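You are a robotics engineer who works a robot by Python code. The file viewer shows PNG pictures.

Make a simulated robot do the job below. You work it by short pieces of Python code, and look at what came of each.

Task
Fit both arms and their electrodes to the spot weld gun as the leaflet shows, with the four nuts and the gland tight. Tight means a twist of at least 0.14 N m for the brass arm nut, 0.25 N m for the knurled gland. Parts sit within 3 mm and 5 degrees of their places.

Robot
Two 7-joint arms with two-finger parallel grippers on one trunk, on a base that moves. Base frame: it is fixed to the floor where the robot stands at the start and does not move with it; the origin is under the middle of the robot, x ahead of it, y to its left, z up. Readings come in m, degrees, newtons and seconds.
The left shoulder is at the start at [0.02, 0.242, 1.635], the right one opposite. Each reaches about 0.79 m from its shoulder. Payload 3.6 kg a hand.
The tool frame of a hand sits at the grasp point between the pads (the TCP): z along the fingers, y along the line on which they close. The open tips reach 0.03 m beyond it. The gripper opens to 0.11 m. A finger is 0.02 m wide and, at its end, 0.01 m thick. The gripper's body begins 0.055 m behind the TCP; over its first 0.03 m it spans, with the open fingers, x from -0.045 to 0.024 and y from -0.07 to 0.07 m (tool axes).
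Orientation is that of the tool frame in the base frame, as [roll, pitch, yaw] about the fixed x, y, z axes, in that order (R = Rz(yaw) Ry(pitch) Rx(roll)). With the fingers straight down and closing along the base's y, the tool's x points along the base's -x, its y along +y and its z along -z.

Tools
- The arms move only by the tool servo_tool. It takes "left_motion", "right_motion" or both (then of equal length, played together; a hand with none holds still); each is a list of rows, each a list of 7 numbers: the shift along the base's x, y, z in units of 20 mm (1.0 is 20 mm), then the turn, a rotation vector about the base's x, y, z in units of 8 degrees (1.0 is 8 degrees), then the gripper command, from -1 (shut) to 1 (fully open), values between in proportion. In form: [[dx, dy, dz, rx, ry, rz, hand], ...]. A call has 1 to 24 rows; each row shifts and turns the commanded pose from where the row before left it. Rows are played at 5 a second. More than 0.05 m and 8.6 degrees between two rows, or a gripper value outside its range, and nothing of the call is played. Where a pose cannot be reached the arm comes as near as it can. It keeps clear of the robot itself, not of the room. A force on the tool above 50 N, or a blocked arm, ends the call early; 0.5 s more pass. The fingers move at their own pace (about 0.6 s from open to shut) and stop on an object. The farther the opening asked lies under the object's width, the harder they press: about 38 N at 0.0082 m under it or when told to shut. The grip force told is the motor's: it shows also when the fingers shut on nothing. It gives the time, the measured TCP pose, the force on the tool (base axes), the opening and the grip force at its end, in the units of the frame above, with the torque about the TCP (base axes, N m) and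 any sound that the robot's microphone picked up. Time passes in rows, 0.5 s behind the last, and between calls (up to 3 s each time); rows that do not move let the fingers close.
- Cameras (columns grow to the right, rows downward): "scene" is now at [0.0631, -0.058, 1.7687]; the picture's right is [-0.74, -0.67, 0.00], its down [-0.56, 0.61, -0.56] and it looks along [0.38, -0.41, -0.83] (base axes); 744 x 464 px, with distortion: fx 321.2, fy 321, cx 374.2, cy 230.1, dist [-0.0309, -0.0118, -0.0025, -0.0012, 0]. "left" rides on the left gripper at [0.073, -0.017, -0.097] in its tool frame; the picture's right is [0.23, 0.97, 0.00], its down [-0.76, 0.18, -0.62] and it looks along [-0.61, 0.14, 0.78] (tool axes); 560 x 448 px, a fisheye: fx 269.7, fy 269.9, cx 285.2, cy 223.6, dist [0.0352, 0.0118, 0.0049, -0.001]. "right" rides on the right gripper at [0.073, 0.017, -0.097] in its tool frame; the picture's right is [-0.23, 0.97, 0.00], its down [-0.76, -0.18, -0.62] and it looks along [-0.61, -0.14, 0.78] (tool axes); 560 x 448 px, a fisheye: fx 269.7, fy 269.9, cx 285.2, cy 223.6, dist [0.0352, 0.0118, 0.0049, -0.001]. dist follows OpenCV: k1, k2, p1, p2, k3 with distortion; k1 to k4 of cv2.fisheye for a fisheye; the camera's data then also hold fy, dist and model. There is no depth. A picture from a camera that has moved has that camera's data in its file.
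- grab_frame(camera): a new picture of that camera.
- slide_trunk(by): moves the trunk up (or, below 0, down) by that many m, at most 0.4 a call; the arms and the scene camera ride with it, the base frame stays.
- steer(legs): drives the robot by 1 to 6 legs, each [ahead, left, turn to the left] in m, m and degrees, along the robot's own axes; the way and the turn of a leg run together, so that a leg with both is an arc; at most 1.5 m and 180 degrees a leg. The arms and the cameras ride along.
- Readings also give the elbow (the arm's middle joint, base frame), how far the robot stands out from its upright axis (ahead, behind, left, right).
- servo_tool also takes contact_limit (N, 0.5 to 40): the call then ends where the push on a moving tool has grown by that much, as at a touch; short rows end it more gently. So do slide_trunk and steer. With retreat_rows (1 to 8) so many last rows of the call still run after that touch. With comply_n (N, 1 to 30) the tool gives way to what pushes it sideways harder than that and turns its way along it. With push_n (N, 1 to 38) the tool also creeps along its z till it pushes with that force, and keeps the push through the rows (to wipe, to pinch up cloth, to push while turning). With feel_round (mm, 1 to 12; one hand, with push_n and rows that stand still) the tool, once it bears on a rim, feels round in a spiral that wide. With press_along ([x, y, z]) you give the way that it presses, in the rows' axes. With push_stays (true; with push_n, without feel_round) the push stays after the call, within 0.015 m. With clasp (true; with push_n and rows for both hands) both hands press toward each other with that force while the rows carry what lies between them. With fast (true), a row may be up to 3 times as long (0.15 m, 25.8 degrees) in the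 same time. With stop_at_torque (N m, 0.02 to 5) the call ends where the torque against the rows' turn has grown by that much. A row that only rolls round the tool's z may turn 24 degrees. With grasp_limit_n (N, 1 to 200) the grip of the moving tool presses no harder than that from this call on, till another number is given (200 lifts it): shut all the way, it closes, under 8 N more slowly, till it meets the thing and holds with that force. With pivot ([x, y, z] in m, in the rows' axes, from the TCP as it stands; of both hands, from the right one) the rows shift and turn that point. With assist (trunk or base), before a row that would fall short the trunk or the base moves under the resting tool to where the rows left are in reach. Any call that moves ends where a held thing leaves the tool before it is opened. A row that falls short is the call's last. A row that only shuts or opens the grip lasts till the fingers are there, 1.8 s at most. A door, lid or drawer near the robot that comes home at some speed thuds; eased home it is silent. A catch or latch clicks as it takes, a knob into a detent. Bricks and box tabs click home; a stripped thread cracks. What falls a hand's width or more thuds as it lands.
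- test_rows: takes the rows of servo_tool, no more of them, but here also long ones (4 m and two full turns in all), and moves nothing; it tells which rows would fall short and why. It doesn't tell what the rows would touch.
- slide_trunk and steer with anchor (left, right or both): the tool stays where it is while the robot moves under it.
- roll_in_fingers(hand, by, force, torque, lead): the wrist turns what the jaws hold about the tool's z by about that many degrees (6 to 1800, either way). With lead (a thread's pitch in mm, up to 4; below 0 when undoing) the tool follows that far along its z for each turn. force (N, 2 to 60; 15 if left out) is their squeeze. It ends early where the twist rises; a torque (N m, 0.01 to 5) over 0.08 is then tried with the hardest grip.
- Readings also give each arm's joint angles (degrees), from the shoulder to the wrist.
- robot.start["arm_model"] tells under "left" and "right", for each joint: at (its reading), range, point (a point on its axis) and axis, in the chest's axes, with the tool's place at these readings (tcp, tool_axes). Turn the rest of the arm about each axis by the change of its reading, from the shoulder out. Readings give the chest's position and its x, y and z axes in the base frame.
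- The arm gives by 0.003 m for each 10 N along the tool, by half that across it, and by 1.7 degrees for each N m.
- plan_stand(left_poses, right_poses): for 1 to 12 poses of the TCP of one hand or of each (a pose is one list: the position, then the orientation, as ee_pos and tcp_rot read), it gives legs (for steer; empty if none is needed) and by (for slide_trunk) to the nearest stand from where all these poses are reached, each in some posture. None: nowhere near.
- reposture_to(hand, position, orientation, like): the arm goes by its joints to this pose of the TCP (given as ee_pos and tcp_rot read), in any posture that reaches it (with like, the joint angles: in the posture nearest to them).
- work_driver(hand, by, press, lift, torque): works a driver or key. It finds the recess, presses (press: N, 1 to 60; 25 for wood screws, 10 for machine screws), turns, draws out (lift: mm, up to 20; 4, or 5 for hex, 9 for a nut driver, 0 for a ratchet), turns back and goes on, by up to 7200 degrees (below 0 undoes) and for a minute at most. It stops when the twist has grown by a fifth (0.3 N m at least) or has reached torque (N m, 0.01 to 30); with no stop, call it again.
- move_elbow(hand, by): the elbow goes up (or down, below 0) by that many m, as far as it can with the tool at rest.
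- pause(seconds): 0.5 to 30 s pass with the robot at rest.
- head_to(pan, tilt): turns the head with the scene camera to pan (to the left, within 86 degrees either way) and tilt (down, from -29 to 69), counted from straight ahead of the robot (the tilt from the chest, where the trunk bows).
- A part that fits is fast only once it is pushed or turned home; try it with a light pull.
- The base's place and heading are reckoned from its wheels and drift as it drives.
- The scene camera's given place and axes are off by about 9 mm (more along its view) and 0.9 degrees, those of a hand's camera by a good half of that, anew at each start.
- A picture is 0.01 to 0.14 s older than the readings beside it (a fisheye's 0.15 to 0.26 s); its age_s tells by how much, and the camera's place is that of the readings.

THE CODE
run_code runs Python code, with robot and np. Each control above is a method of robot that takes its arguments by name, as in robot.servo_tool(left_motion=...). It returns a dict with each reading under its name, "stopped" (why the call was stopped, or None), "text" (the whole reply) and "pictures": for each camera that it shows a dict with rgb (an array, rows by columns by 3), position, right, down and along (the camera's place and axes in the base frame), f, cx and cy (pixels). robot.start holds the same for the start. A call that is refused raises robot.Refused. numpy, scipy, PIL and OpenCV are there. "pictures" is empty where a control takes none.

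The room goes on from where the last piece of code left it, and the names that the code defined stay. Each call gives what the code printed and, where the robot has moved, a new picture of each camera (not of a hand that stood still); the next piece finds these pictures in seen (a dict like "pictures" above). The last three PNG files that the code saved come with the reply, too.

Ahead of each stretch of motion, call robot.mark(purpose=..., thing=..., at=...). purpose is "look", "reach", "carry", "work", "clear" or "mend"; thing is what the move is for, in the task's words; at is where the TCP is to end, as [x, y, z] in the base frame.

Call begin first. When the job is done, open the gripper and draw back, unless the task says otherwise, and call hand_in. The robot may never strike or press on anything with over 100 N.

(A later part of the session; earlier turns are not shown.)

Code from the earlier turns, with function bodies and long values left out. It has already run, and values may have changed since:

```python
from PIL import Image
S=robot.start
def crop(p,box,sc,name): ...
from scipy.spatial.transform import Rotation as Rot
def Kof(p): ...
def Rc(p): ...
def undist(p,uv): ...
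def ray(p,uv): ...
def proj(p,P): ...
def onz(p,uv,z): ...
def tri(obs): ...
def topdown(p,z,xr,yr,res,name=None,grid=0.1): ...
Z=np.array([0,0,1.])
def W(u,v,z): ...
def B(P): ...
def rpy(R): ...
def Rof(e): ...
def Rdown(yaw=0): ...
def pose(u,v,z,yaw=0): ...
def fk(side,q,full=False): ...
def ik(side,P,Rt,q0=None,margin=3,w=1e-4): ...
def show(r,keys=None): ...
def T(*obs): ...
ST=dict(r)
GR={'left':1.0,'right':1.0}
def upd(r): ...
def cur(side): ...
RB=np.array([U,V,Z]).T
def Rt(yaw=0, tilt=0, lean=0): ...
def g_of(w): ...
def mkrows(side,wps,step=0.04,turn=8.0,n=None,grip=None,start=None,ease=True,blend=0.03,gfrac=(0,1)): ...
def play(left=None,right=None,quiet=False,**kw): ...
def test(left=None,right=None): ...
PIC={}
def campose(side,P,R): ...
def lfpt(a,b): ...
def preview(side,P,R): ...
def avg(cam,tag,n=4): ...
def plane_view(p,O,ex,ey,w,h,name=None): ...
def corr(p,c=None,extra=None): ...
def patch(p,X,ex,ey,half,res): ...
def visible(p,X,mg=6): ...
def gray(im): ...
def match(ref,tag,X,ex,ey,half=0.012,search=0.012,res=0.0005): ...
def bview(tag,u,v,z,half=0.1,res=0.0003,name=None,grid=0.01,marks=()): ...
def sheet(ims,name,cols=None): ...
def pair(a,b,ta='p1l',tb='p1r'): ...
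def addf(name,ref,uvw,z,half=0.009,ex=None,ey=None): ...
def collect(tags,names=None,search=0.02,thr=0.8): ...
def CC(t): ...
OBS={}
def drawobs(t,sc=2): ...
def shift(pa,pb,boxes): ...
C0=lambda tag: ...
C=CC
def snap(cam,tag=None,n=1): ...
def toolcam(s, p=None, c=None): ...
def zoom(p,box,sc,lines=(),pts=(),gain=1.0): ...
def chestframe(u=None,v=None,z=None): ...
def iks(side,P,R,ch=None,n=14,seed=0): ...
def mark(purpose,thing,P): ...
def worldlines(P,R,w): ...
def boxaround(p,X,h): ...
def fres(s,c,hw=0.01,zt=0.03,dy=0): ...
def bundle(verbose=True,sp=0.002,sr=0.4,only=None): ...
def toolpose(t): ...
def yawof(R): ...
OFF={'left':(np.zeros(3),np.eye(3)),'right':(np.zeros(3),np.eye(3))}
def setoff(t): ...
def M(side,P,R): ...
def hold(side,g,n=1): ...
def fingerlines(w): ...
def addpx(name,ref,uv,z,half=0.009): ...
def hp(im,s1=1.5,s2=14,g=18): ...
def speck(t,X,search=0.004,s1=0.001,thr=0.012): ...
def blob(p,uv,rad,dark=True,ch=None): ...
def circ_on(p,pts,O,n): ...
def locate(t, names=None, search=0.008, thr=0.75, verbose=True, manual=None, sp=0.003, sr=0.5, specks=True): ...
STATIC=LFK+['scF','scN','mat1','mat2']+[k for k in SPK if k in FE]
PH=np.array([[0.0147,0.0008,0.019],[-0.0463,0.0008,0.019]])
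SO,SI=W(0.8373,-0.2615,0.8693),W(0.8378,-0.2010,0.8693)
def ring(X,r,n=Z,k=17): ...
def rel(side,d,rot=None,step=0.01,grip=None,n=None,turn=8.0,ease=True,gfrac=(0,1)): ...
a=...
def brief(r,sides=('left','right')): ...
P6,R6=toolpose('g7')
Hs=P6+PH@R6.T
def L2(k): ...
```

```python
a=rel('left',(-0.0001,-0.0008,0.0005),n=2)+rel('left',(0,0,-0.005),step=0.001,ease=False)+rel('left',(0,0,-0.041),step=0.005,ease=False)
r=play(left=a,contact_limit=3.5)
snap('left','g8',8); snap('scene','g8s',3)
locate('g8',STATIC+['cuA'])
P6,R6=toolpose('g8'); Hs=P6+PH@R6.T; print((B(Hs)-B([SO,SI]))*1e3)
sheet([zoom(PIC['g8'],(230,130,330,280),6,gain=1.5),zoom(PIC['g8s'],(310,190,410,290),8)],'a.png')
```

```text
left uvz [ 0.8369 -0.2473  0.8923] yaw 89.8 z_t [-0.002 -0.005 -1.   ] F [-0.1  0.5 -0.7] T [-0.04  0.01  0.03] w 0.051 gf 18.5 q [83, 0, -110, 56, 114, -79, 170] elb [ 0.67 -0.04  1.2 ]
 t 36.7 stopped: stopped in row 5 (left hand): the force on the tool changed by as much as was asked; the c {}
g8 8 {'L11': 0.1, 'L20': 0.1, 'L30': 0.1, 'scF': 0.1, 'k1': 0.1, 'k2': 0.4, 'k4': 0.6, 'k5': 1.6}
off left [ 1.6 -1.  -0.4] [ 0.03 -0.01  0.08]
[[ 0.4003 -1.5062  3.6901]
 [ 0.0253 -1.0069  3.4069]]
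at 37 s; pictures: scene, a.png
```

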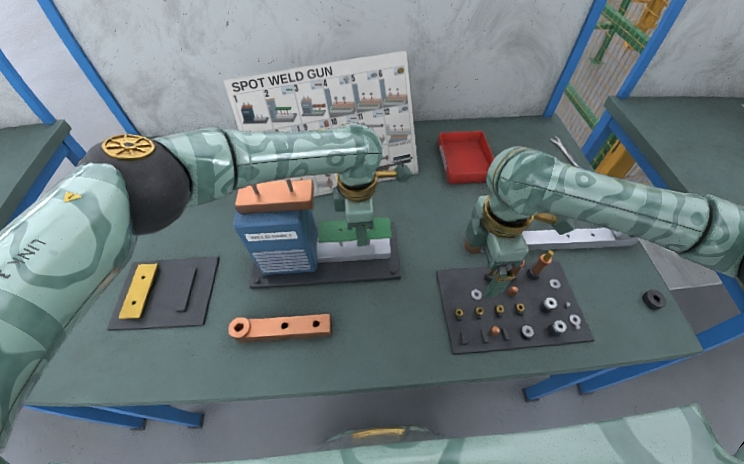

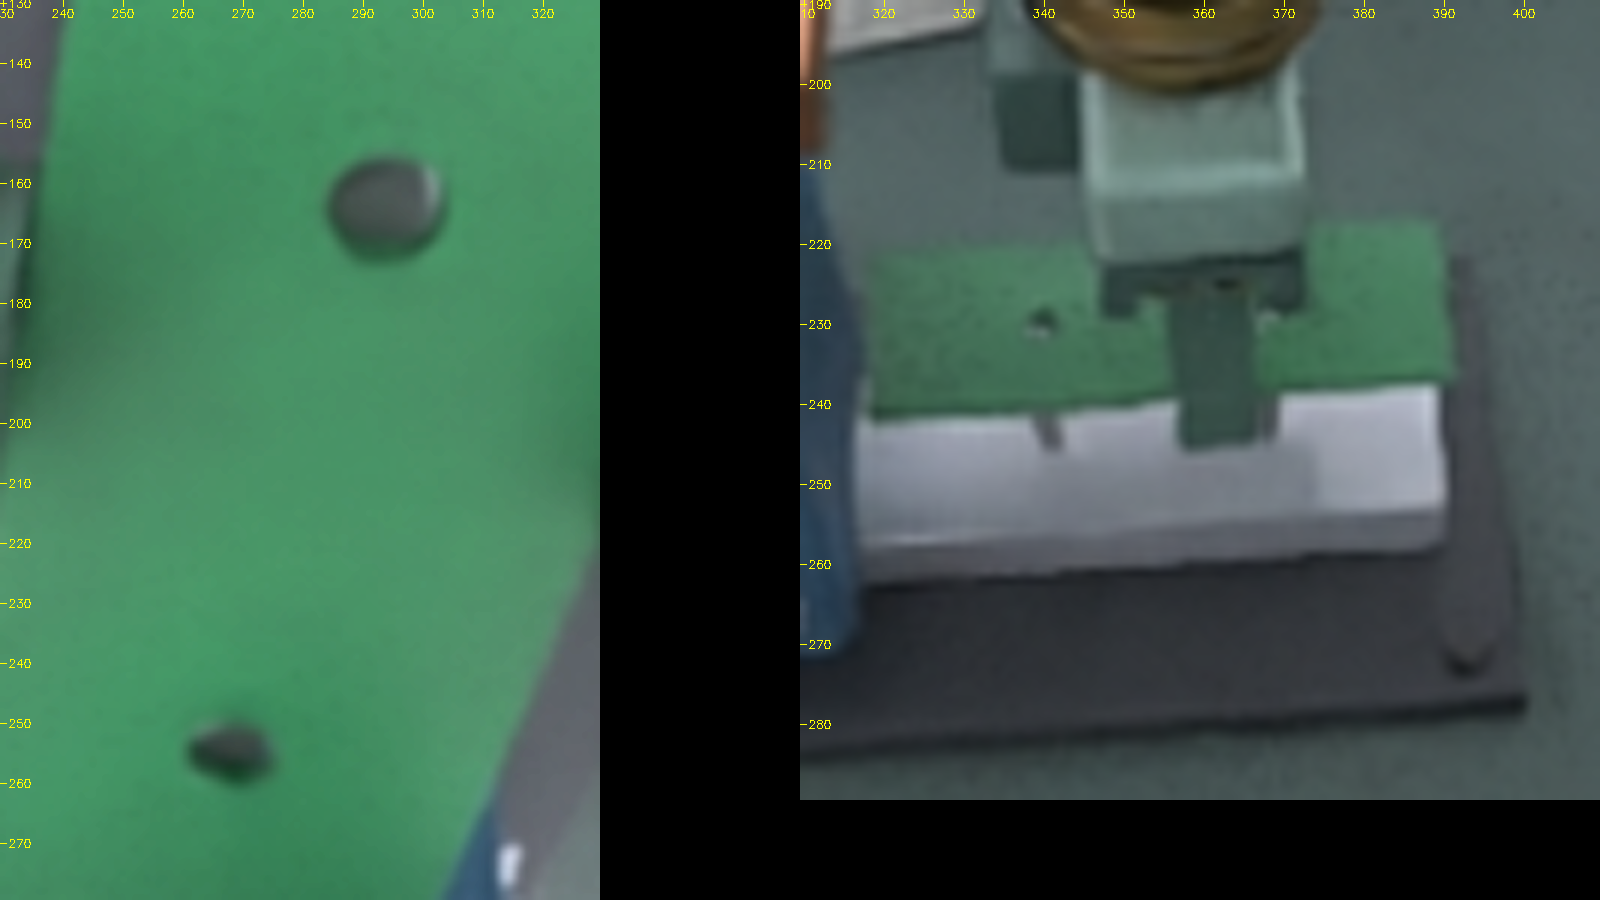

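```python
a=rel('left',(-0.0001,0.0011,0),n=5,ease=False)+hold('left',-1,15)
r=play(left=a,push_n=2.5); print(r['text'][-500:])
snap('left','g9',8); snap('scene','g9s',3)
locate('g9',STATIC+['cuA'])
P6,R6=toolpose('g9'); Hs=P6+PH@R6.T; print((B(Hs)-B([SO,SI]))*1e3)
sheet([zoom(PIC['g9'],(230,130,330,280),6,gain=1.5),zoom(PIC['g9s'],(310,190,410,290),8)],'a.png')
```

```text
left uvz [ 0.838  -0.2456  0.8796] yaw 89.8 z_t [-0.002 -0.005 -1.   ] F [ 0.5  0.3 -1.3] T [-0.01  0.02 -0.01] w 0.051 gf 18.4 q [81, 0, -110, 55, 112, -78, 169] elb [ 0.67 -0.04  1.19]
 t 41.1 stopped:  {'left_mean force': [0.17, 0.29, -0.46], 'right_mean force': [0.12, -0.05, -0.02]}
th: 0.1099
right_gripper_force: 0.1
right_joint angles: [58.4, 47.2, -73.9, 112.3, 97.6, -107.7, 6.6]
right_elbow: [0.2912, -0.8541, 1.1376]
left joints allow a turn about the tool's z of: [340.0, -20.0]
trunk travel left (down, up): [-0.384, 0.379]
robot x, y, heading: [0.2161, -0.3468, -19.5]
stands out: [0.574, 0.316, 0.302, 0.521]
chest position: [0.242, -0.3582, 1.2707]
chest axes: [[0.9383, -0.3356, -0.0833], [0.3367, 0.9416, 0.0001], [0.0784, -0.0282, 0.9965]]
head pan, tilt: [-5.1, 54.9]
g9 5 {'L20': 0.1, 'scF': 0.0, 'k1': 0.1, 'k2': 0.5, 'k5': 1.4}
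off left [ 0.1 -0.3 -0.3] [-0.11 -0.13  0.01]
[[-0.0416  0.7537 -8.8792]
 [-0.3397  1.2518 -9.3151]]
at 41 s; pictures: scene, left, a.png
```

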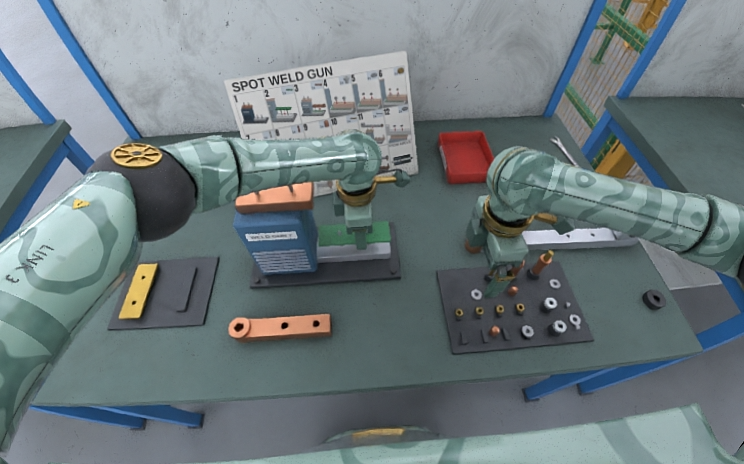

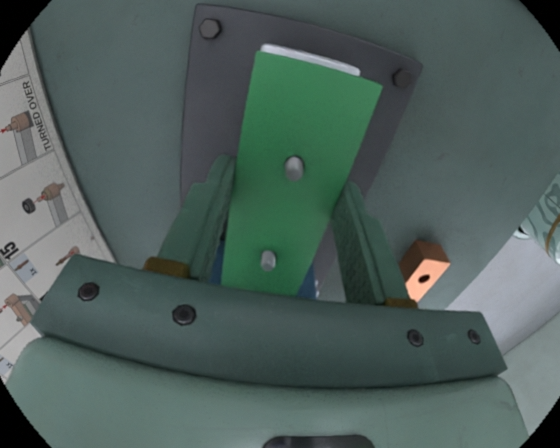

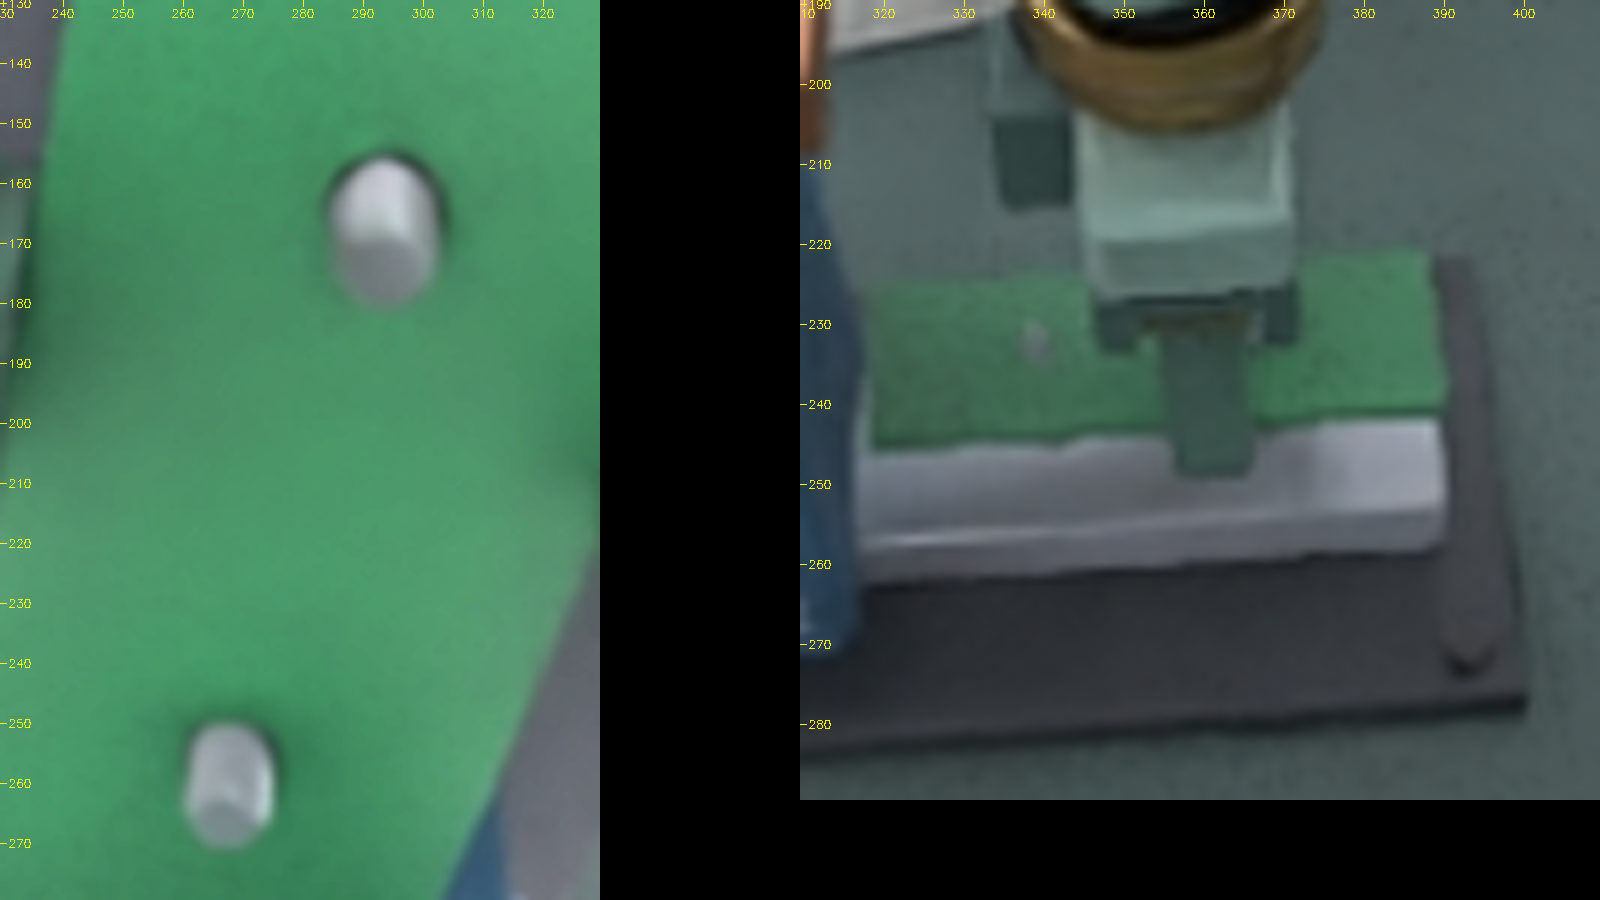

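```python
r=play(left=rel('left',(0,-0.0003,-0.036),step=0.005,ease=False),contact_limit=5)
snap('left','g10',3); snap('scene','g10s',3)
sheet([zoom(PIC['g10'],(200,30,400,300),3.5),zoom(PIC['g10s'],(310,190,410,290),8)],'a.png')
```

```text
left uvz [ 0.8367 -0.2465  0.8456] yaw 89.8 z_t [ 0.002 -0.005 -1.   ] F [0.2 2.5 0.5] T [ 0.07  0.02 -0.04] w 0.051 gf 18.7 q [77, -3, -110, 48, 110, -75, 165] elb [ 0.66 -0.05  1.16]
 t 43.5 stopped: stopped in row 8 (left hand): the force on the tool changed by as much as was asked; the c {}
at 43 s; pictures: scene, left, a.png
```

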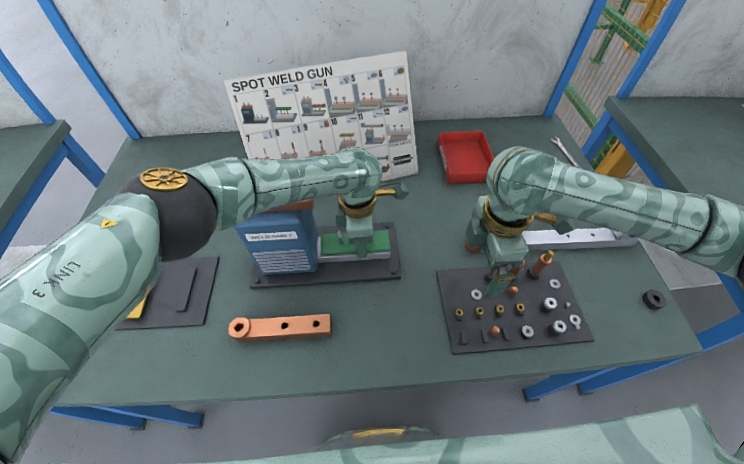

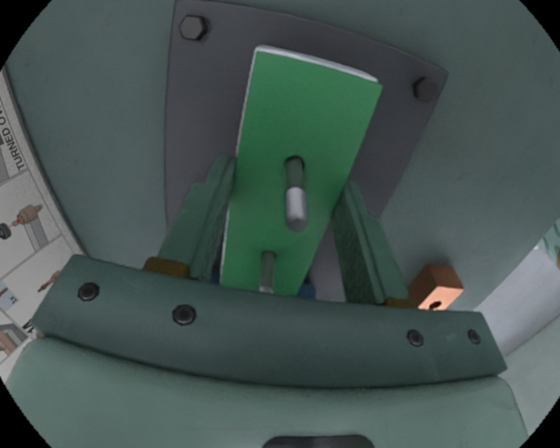

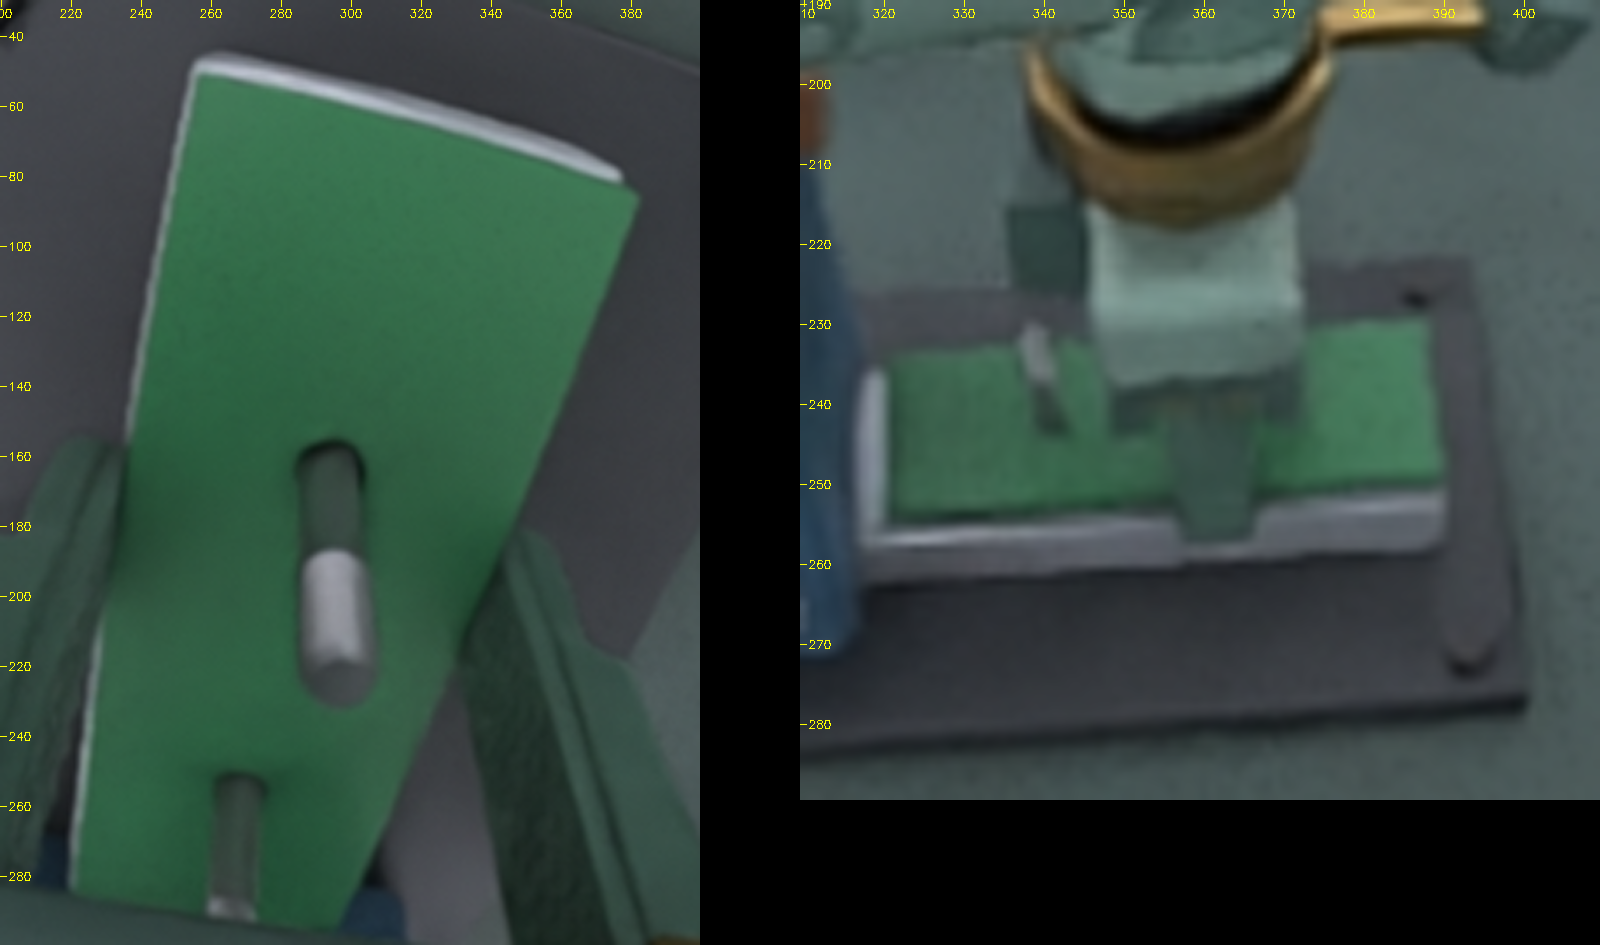

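```python
mark('clear','green insulating plate',W(0.80,-0.262,0.92))
a=rel('left',(0,0,0.002),grip=g_of(0.07),n=2)
GR['left']=g_of(0.07)
p,R=cur('left'); a+=mkrows('left',[(p+W(0,-0.005,0.062),R),(W(0.82,-0.265,0.925),Rt(82))],step=0.025,start=(p+W(0,0,0.002),R))
test(left=a); r=play(left=a); snap('left','g11',8); snap('scene','g11s',3)
locate('g11',STATIC+['cuA'])
sheet([zoom(C('g11'),(220,50,380,260),5,[ring(SO,0.0037),ring(SI,0.0037)],gain=1.3),zoom(PIC['g11s'],(310,190,410,290),8)],'a.png')
```

```text
every row is in reach
left uvz [ 0.8211 -0.2629  0.925 ] yaw 81.9 z_t [ 0.001  0.005 -1.   ] F [-0.  -0.2 -0.8] T [-0.01  0.01  0.02] w 0.0702 gf 0.0 q [86, 1, -108, 64, 114, -83, 170] elb [ 0.68 -0.03  1.22]
 t 45.2 stopped:  {}
g11 8 {'L21': 0.1, 'L30': 0.2, 'L40': 0.3, 'scF': 0.3, 'k1': 0.1, 'k2': 0.3, 'k4': 0.3, 'k5': 1.0}
off left [ 0.8  0.2 -0.9] [-0.16 -0.08  0.36]
at 45 s; pictures: scene, left, a.png
```

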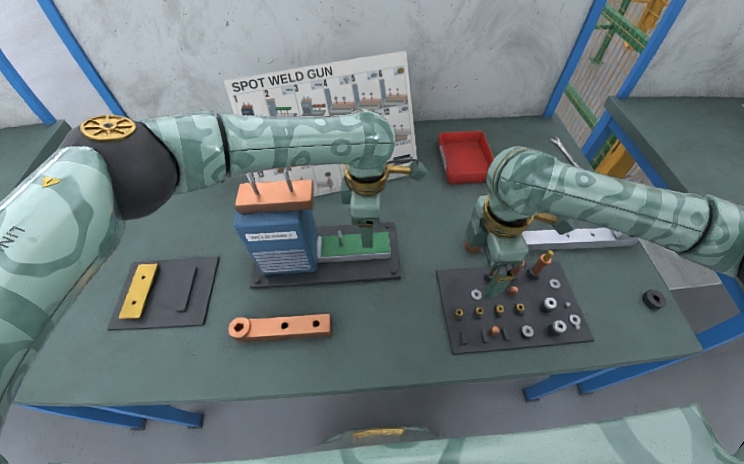

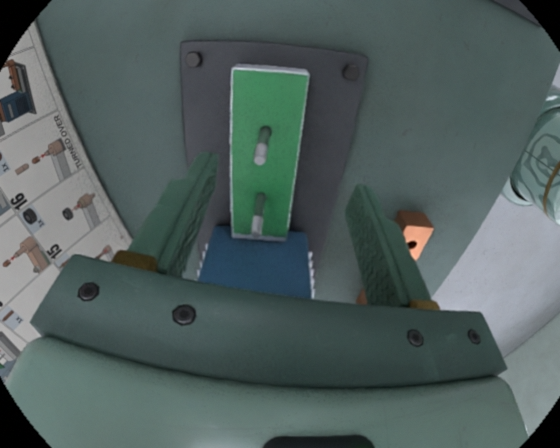

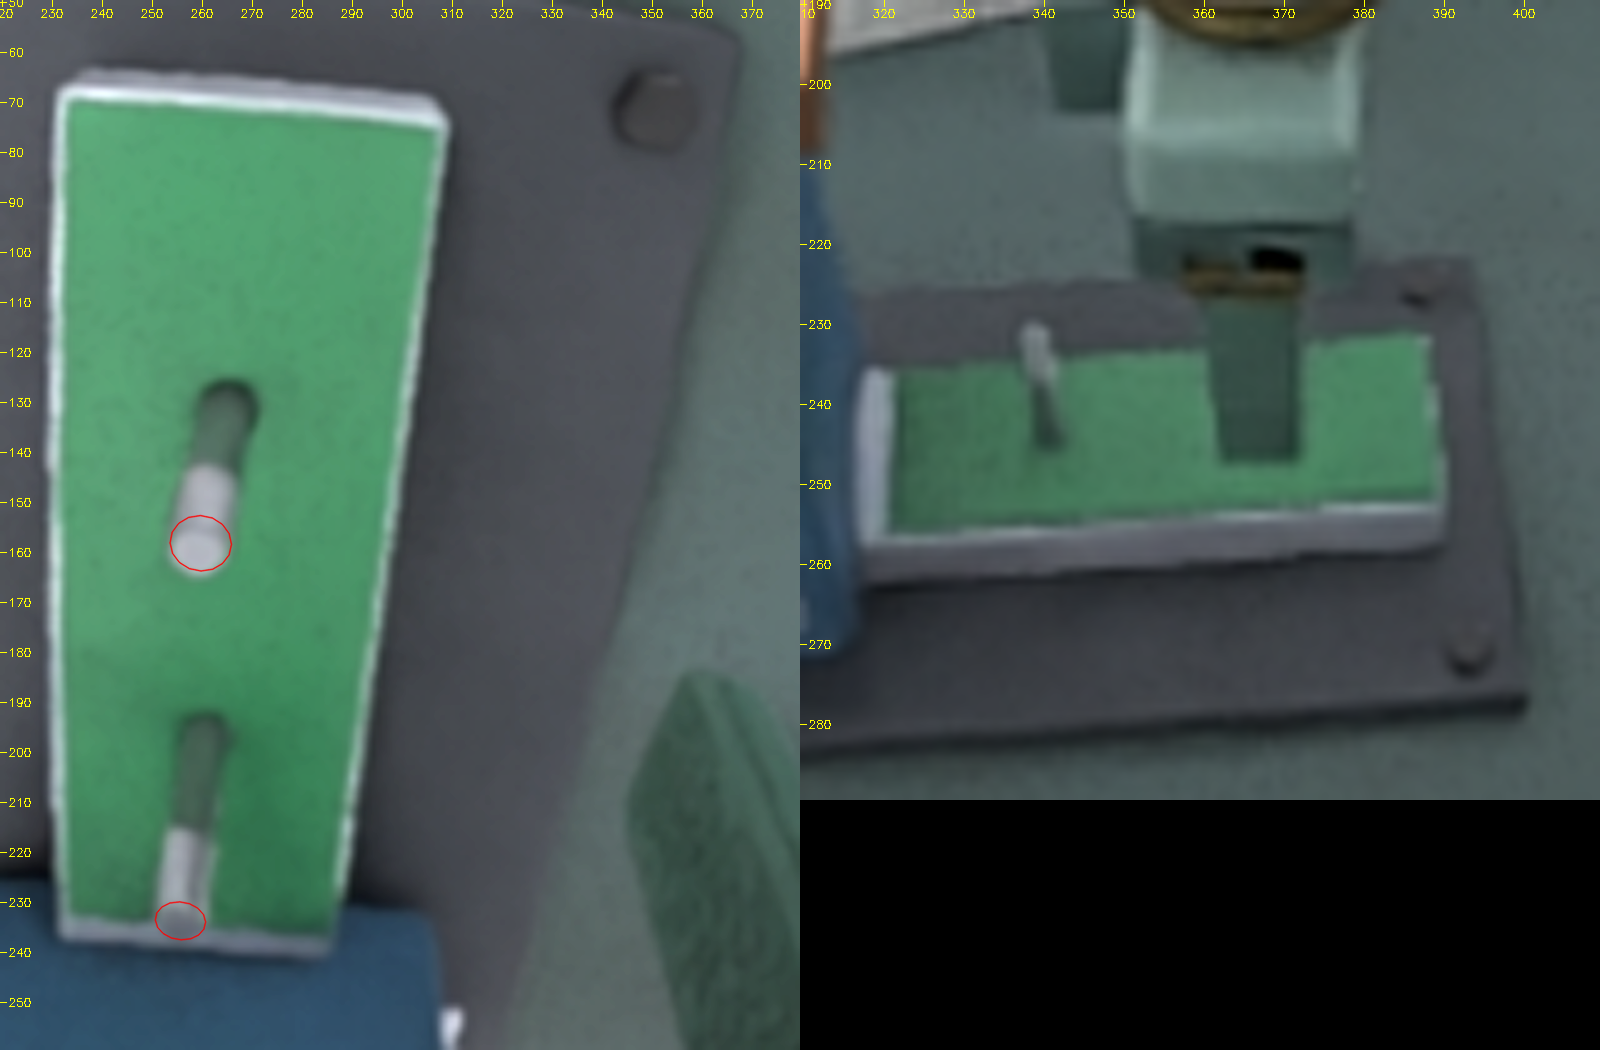

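```python
La=mkrows('left',[(W(0.77,-0.265,0.93),Rt(68)),(W(0.70,-0.22,0.935),Rt(50)),(W(0.675,-0.08,0.94),Rt(38)),(W(0.69,0.10,0.94),Rt(15)),(W(0.745,0.232,0.92),Rt(0))],step=0.042)
Ra=mkrows('right',[(W(0.70,-0.43,0.926),Rt(150)),(W(0.667,-0.26,0.91),Rt(212)),(W(0.667,-0.08,0.885),Rt(270))],step=0.04,turn=8.0,grip=g_of(0.065))
print(len(La),len(Ra))
La2=La+hold('left',La[-1][6],len(Ra)-len(La))
t=robot.test_rows(left_motion=La2[:24],right_motion=Ra[:24])['text']; print(t)
if 'every row is in reach' in t:
    mark('reach','lower copper arm',W(0.667,-0.08,0.815))
    r=play(left=La,right=Ra); snap('right','c0',8); snap('left','y0',6); snap('scene','c0s',2)
```

```text
17 24
every row is in reach
left uvz [0.745  0.2296 0.9203] yaw -0.1 z_t [-0.005  0.003 -1.   ] F [ 0.7  0.4 -0.3] T [-0.02 -0.02  0.  ] w 0.0702 gf 0.1 q [87, 71, -109, 87, 109, -75, 38] elb [0.49 0.28 1.24]
right uvz [ 0.6665 -0.0771  0.8866] yaw -90.0 z_t [-0.007  0.    -1.   ] F [-0.8 -0.5  0.5] T [-0.01  0.01  0.  ] w 0.0649 gf 0.0 q [56, -20, -83, 62, 84, -109, -155] elb [ 0.59 -0.36  1.09]
 t 50.4 stopped:  {}
at 50 s; pictures: scene, right, left
```

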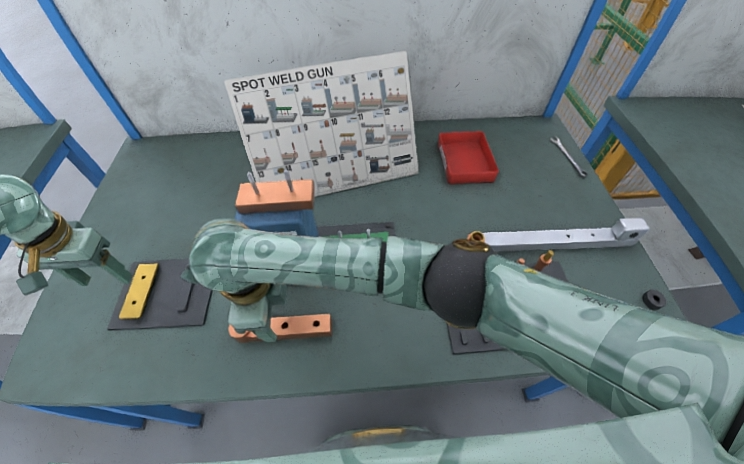

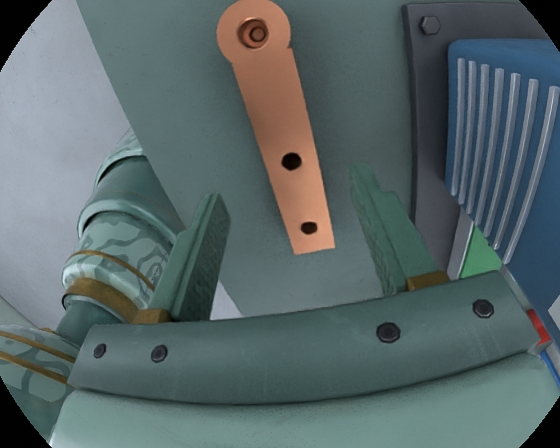

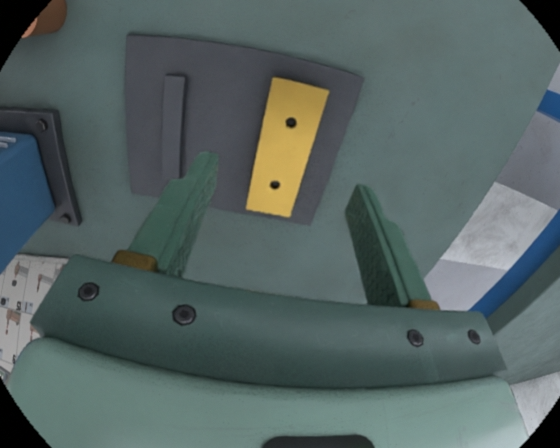

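```python
p=PIC['c0']
hA=blob(p,(309,227),13); hB=blob(p,(291,161),15)
OBS['cuA']['c0']=hA.mean(0); OBS['cuB']['c0']=hB.mean(0)
locate('c0',[],manual={'cuA':hA.mean(0),'cuB':hB.mean(0)})
pc=C('c0'); print(B(pc['position']))
for z in(0.807,0.81,0.813):
    a,ra=circ_on(pc,hA,W(0,0,z),Z); b,rb=circ_on(pc,hB,W(0,0,z),Z); print(z,B(a),ra,B(b),rb,np.linalg.norm(a-b))
bview('c0',0.667,-0.08,0.81,0.11,0.0002,'a.png')
Image.fromarray(zoom(pc,(210,0,300,80),12,gain=1.2)).save('b.png')
```

```text
c0 2 {'cuA': 2.7, 'cuB': 2.3}
off right [-1.  -3.9 -1.9] [ 0.03 -0.03 -0.04]
[ 0.6825 -0.0096  0.9752]
0.807 [ 0.6683 -0.1481  0.807 ] 0.006609534456802917 [ 0.6674 -0.0878  0.807 ] 0.0065492104530408225 0.06034249351781433
0.81 [ 0.6685 -0.1457  0.81  ] 0.006491647182743434 [ 0.6676 -0.0864  0.81  ] 0.006432399114390644 0.05926622829536637
0.813 [ 0.6688 -0.1432  0.813 ] 0.006373759908624823 [ 0.6679 -0.085   0.813 ] 0.00631558777582212 0.05818996307292725
at 50 s; pictures: a.png, b.png
```

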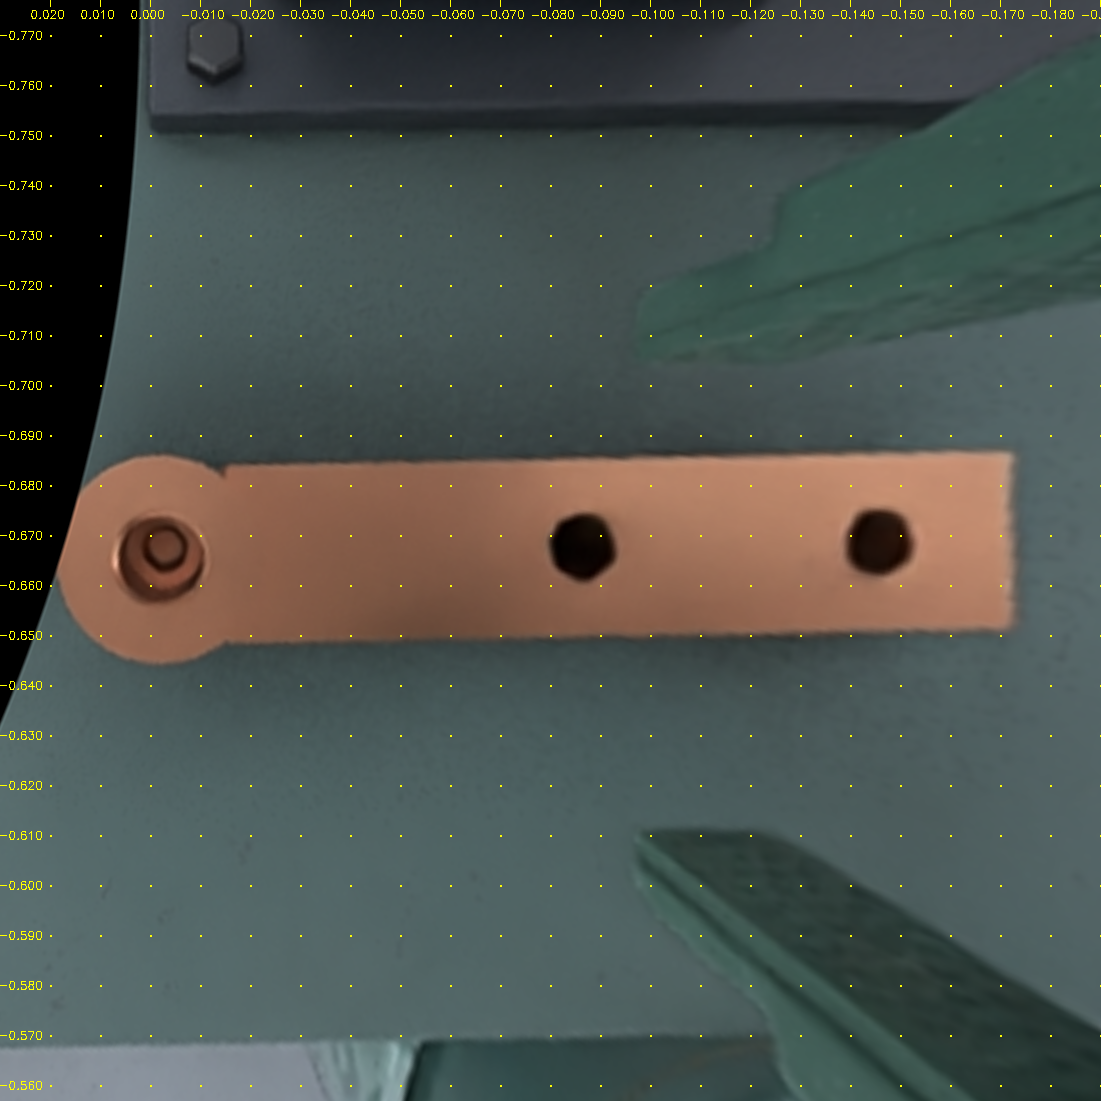

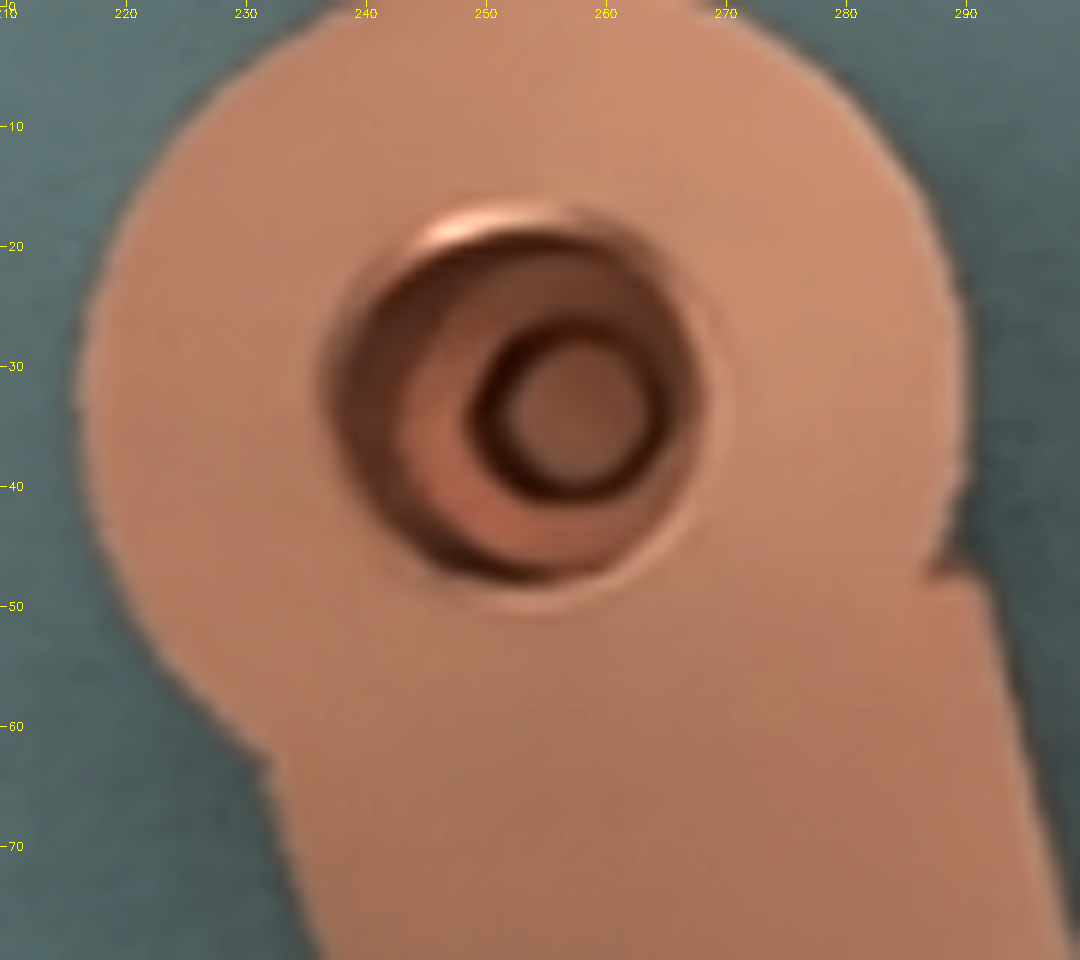

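```python
def goto_rel(side,t,P,R,**kw):
    # rows that take the tool from where picture t shows it to (P,R) in that picture's frame
    P0,R0=toolpose(t); p,Rr_=cur(side)
    return mkrows(side,[(p+(P-P0),R@R0.T@Rr_)],**kw)
a=goto_rel('right','c0',W(0.6672,-0.079,0.810),Rt(271.1),step=0.02); test(right=a)
r=play(right=a)
r=play(right=hold('right',-1),grasp_limit_n=200)
snap('right','c1',4)
mark('carry','lower copper arm',W(0.8374,-0.27,0.855))
r=play(right=rel('right',(0,-0.01,0.05),step=0.015)+hold('right',-1,3)); snap('right','c2',8)
sheet([zoom(PIC['c1'],(170,0,400,320),3),zoom(PIC['c2'],(170,0,400,320),3)],'a.png')
```

```text
right hand would fall short: row 4, 5 (row 4: joint 2 at its end (1 is at the shoulder); short by 0.006 m and 0.0 degrees; the last pose is in reach with the trunk moved by -0.05 m; with assist the robot looks for a place from which the rows are in reach)
right uvz [ 0.6663 -0.0782  0.8223] yaw -89.2 z_t [ 0.004 -0.003 -1.   ] F [0.2 0.1 1. ] T [ 0.01 -0.04 -0.02] w 0.0649 gf 0.1 q [58, -24, -97, 48, 84, -90, -166] elb [ 0.59 -0.34  1.1 ]
 t 52.3 stopped:  {'right hand out of reach, approached as far as the arm can': "row 4 (row 4: the arm would meet the robot's body; short by 0.005 m and 0.0 degrees)"}
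right uvz [ 0.668  -0.0773  0.8235] yaw -89.5 z_t [ 0.003  0.002 -1.   ] F [ 1.5 -1.9  1.5] T [ 0.24 -0.11 -0.26] w 0.0357 gf 38.1 q [58, -24, -96, 48, 84, -90, -166] elb [ 0.59 -0.34  1.1 ]
 t 53.2 stopped:  {'left_mean force': [-0.22, -0.15, -0.14], 'right_mean force': [0.84, -0.32, 0.61]}
right uvz [ 0.6682 -0.0872  0.8733] yaw -89.0 z_t [ 0.004 -0.005 -1.   ] F [ -0.2  -0.7 -16.6] T [-0.04 -0.01 -0.03] w 0.036 gf 37.7 q [63, -18, -94, 62, 90, -99, -156] elb [ 0.61 -0.37  1.12]
 t 55.2 stopped:  {'left_mean force': [0.01, -0.03, 0.06], 'right_mean force': [-0.06, 0.11, -15.87]}
at 55 s; pictures: scene, right, a.png
```

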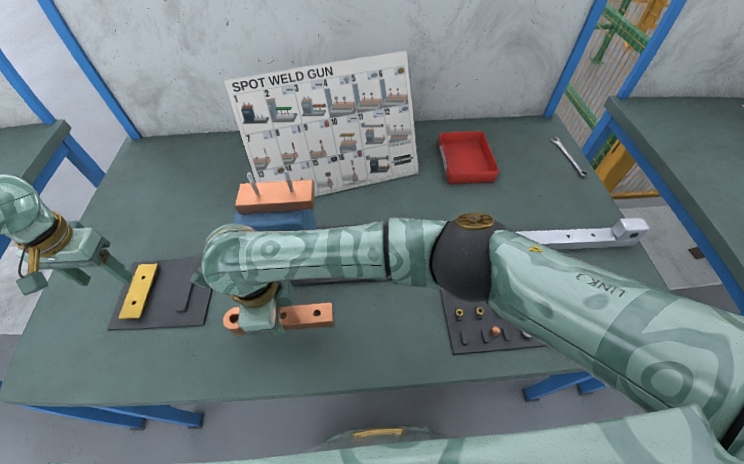

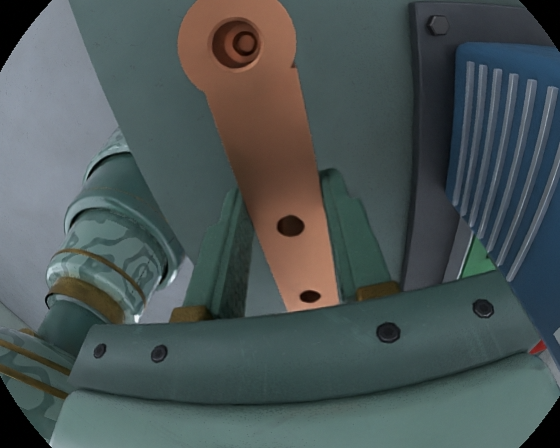

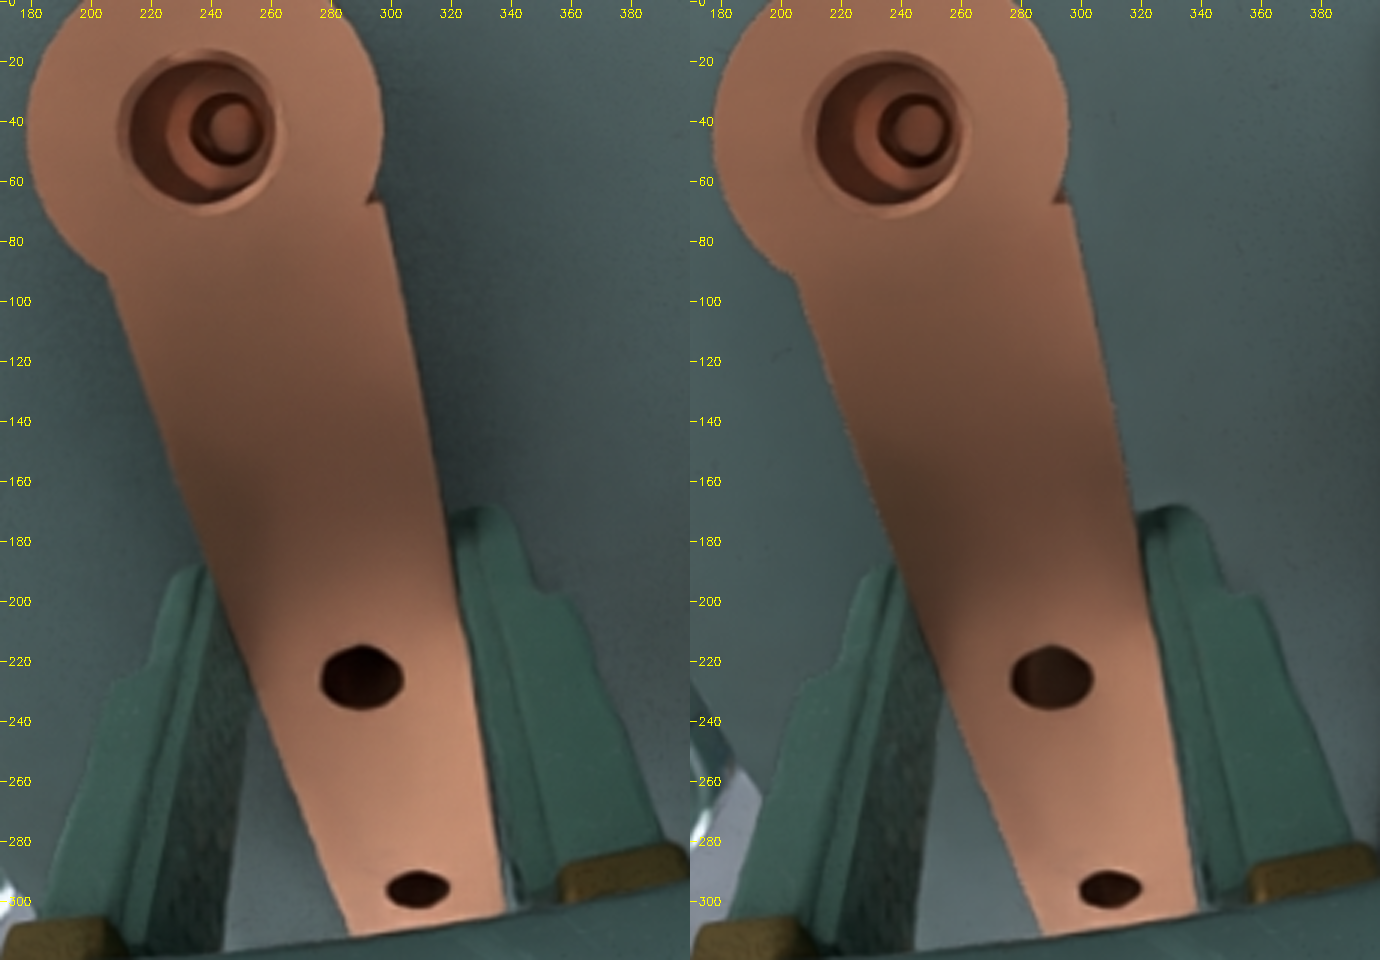

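```python
def go(left=None,right=None,**kw):
    a={}
    if left and right:
        n=max(len(left),len(right)); left=left+hold('left',left[-1][6],n-len(left)); right=right+hold('right',right[-1][6],n-len(right))
    def comp(m):
        if len(m)<=24: return m
        k=int(np.ceil(len(m)/24)); o=[]
        for i in range(0,len(m),k):
            g=np.array(m[i:i+k]); R=Rot.identity()
            for x in g: R=Rot.from_rotvec(np.radians(x[3:6]*8))*R
            o.append([*map(float,g[:,:3].sum(0)),*map(float,np.degrees(R.as_rotvec())/8),float(g[-1,6])])
        return o
    if left: a['left_motion']=comp(left)
    if right: a['right_motion']=comp(right)
    t=robot.test_rows(**a)['text']
    if 'every row is in reach' not in t: raise RuntimeError('NOT MOVED: '+t)
    return play(left=left,right=right,**kw)
pt=toolcam('right',PIC['c2']); h1=blob(pt,(290,225),19); h2=blob(pt,(310,296),13)
for z in(0.009,0.011,0.013,0.015):
    a,ra=circ_on(pt,h1,np.array([0,0,z]),Z); b,rb=circ_on(pt,h2,np.array([0,0,z]),Z)
    e=onz(pt,np.array([[205.5,92],[296,68],[238,185],[321,178]]),z)
    print(z,a,round(ra,4),b,round(rb,4),round(np.linalg.norm(a-b),4),e[:,1])
a=mkrows('right',[(W(0.668,-0.16,0.905),Rt(235)),(W(0.672,-0.24,0.925),Rt(165)),(W(0.72,-0.285,0.925),Rt(105)),(W(0.78,-0.285,0.925),Rt(92))],step=0.025,turn=8.0); print(len(a))
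r=go(right=a); snap('right','c3',8); snap('scene','c3s',2)
```

```text
0.009 [-0.0076  0.0003  0.009 ] 0.0064 [-0.065  -0.0002  0.009 ] 0.0064 0.0574 [-0.0157  0.018  -0.0164  0.0188]
0.011 [-0.0092 -0.      0.011 ] 0.0065 [-0.0678 -0.0006  0.011 ] 0.0065 0.0586 [-0.0163  0.018  -0.017   0.0188]
0.013 [-0.0107 -0.0003  0.013 ] 0.0067 [-0.0705 -0.0009  0.013 ] 0.0066 0.0598 [-0.017   0.0181 -0.0177  0.0189]
0.015 [-0.0123 -0.0006  0.015 ] 0.0068 [-0.0732 -0.0012  0.015 ] 0.0068 0.0609 [-0.0176  0.0181 -0.0183  0.0189]
25
right uvz [ 0.7779 -0.2859  0.9254] yaw 92.2 z_t [-0.002 -0.002 -1.   ] F [  0.7  -1.1 -15.4] T [ 0.04  0.04 -0.03] w 0.036 gf 37.9 q [79, 15, -97, 85, 104, -93, 9] elb [ 0.67 -0.54  1.18]
 t 61.3 stopped:  {}
at 61 s; pictures: scene, right
```

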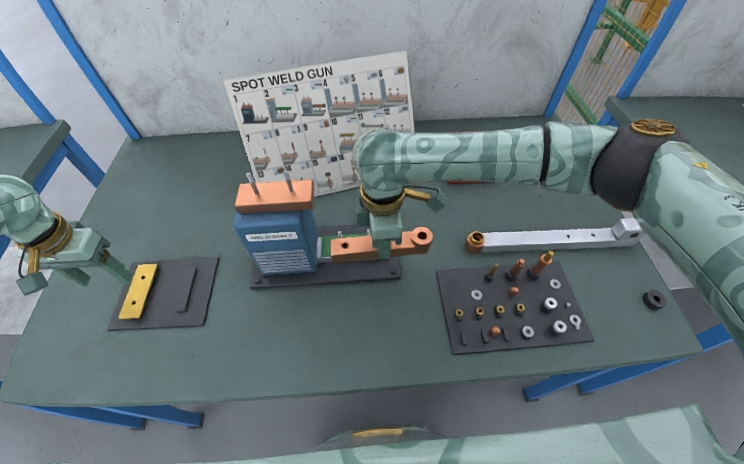

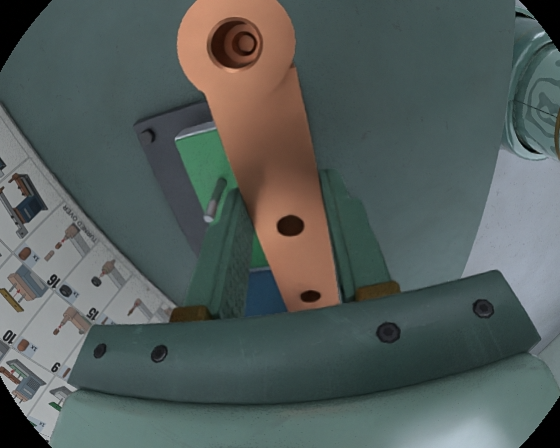

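```python
OBS['cuA'].pop('c0'); OBS['cuB'].pop('c0')
OFF['right']=(np.zeros(3),np.eye(3))
addpx('gnF','g11',(232.5,69.3),0.8215,0.008); addpx('gnN','g11',(306.5,75),0.8215,0.008)
locate('c3',STATIC)
CH=np.array([[-0.0118,-0.0003,0.0143],[-0.0723,-0.0008,0.0143]])
print(proj(C('c3'),SO))
Image.fromarray(zoom(C('c3'),(130,100,260,240),6,[ring(SO,0.0037),ring(SI,0.0037)],gain=1.3)).save('a.png')
R=Rt(89.3); P=(SO+SI)/2-R@CH.mean(0); P[2]=0.919; print(B(P),(B(P+CH@R.T)-B([SO,SI]))*1e3)
r=go(right=mkrows('right',[M('right',P,R)],step=0.015)); snap('right','c4',8); snap('scene','c4s',2)
locate('c4',STATIC)
P6,R6=toolpose('c4'); print((B(P6+CH@R6.T)-B([SO,SI]))*1e3,B(R6[:,2]))
```

```text
c3 9 {'L20': 1.6, 'L22': 2.4, 'L30': 1.7, 'L31': 1.8, 'L40': 1.7, 'L50': 1.5, 'scF': 0.8, 'k1': 1.8, 'k2': 2.4}
off right [ 0.   0.6 -1. ] [-0.08 -0.15 -0.07]
[207.6829 215.224 ]
[ 0.8365 -0.2733  0.919 ] [[-0.3695  0.0053 35.4   ]
 [ 0.3695 -0.0053 35.4   ]]
right uvz [ 0.8378 -0.2731  0.9188] yaw 89.1 z_t [-0.002 -0.002 -1.   ] F [  0.   -0.4 -16.3] T [-0.01  0.02  0.  ] w 0.036 gf 38.2 q [78, 7, -94, 64, 105, -93, -2] elb [ 0.67 -0.5   1.18]
 t 63.0 stopped:  {}
c4 10 {'L30': 0.4, 'L31': 0.2, 'L32': 0.2, 'L40': 0.1, 'L41': 0.2, 'L50': 0.0, 'L60': 1.5, 'scF': 0.7, 'k1': 0.3, 'k5': 0.4}
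off right [-0.5  0.1 -0.7] [-0.2  -0.12  0.2 ]
[[ 0.452   0.1834 34.4108]
 [ 1.1918  0.172  34.0996]] [ 0.0003 -0.0052 -1.    ]
at 63 s; pictures: scene, right, a.png
```

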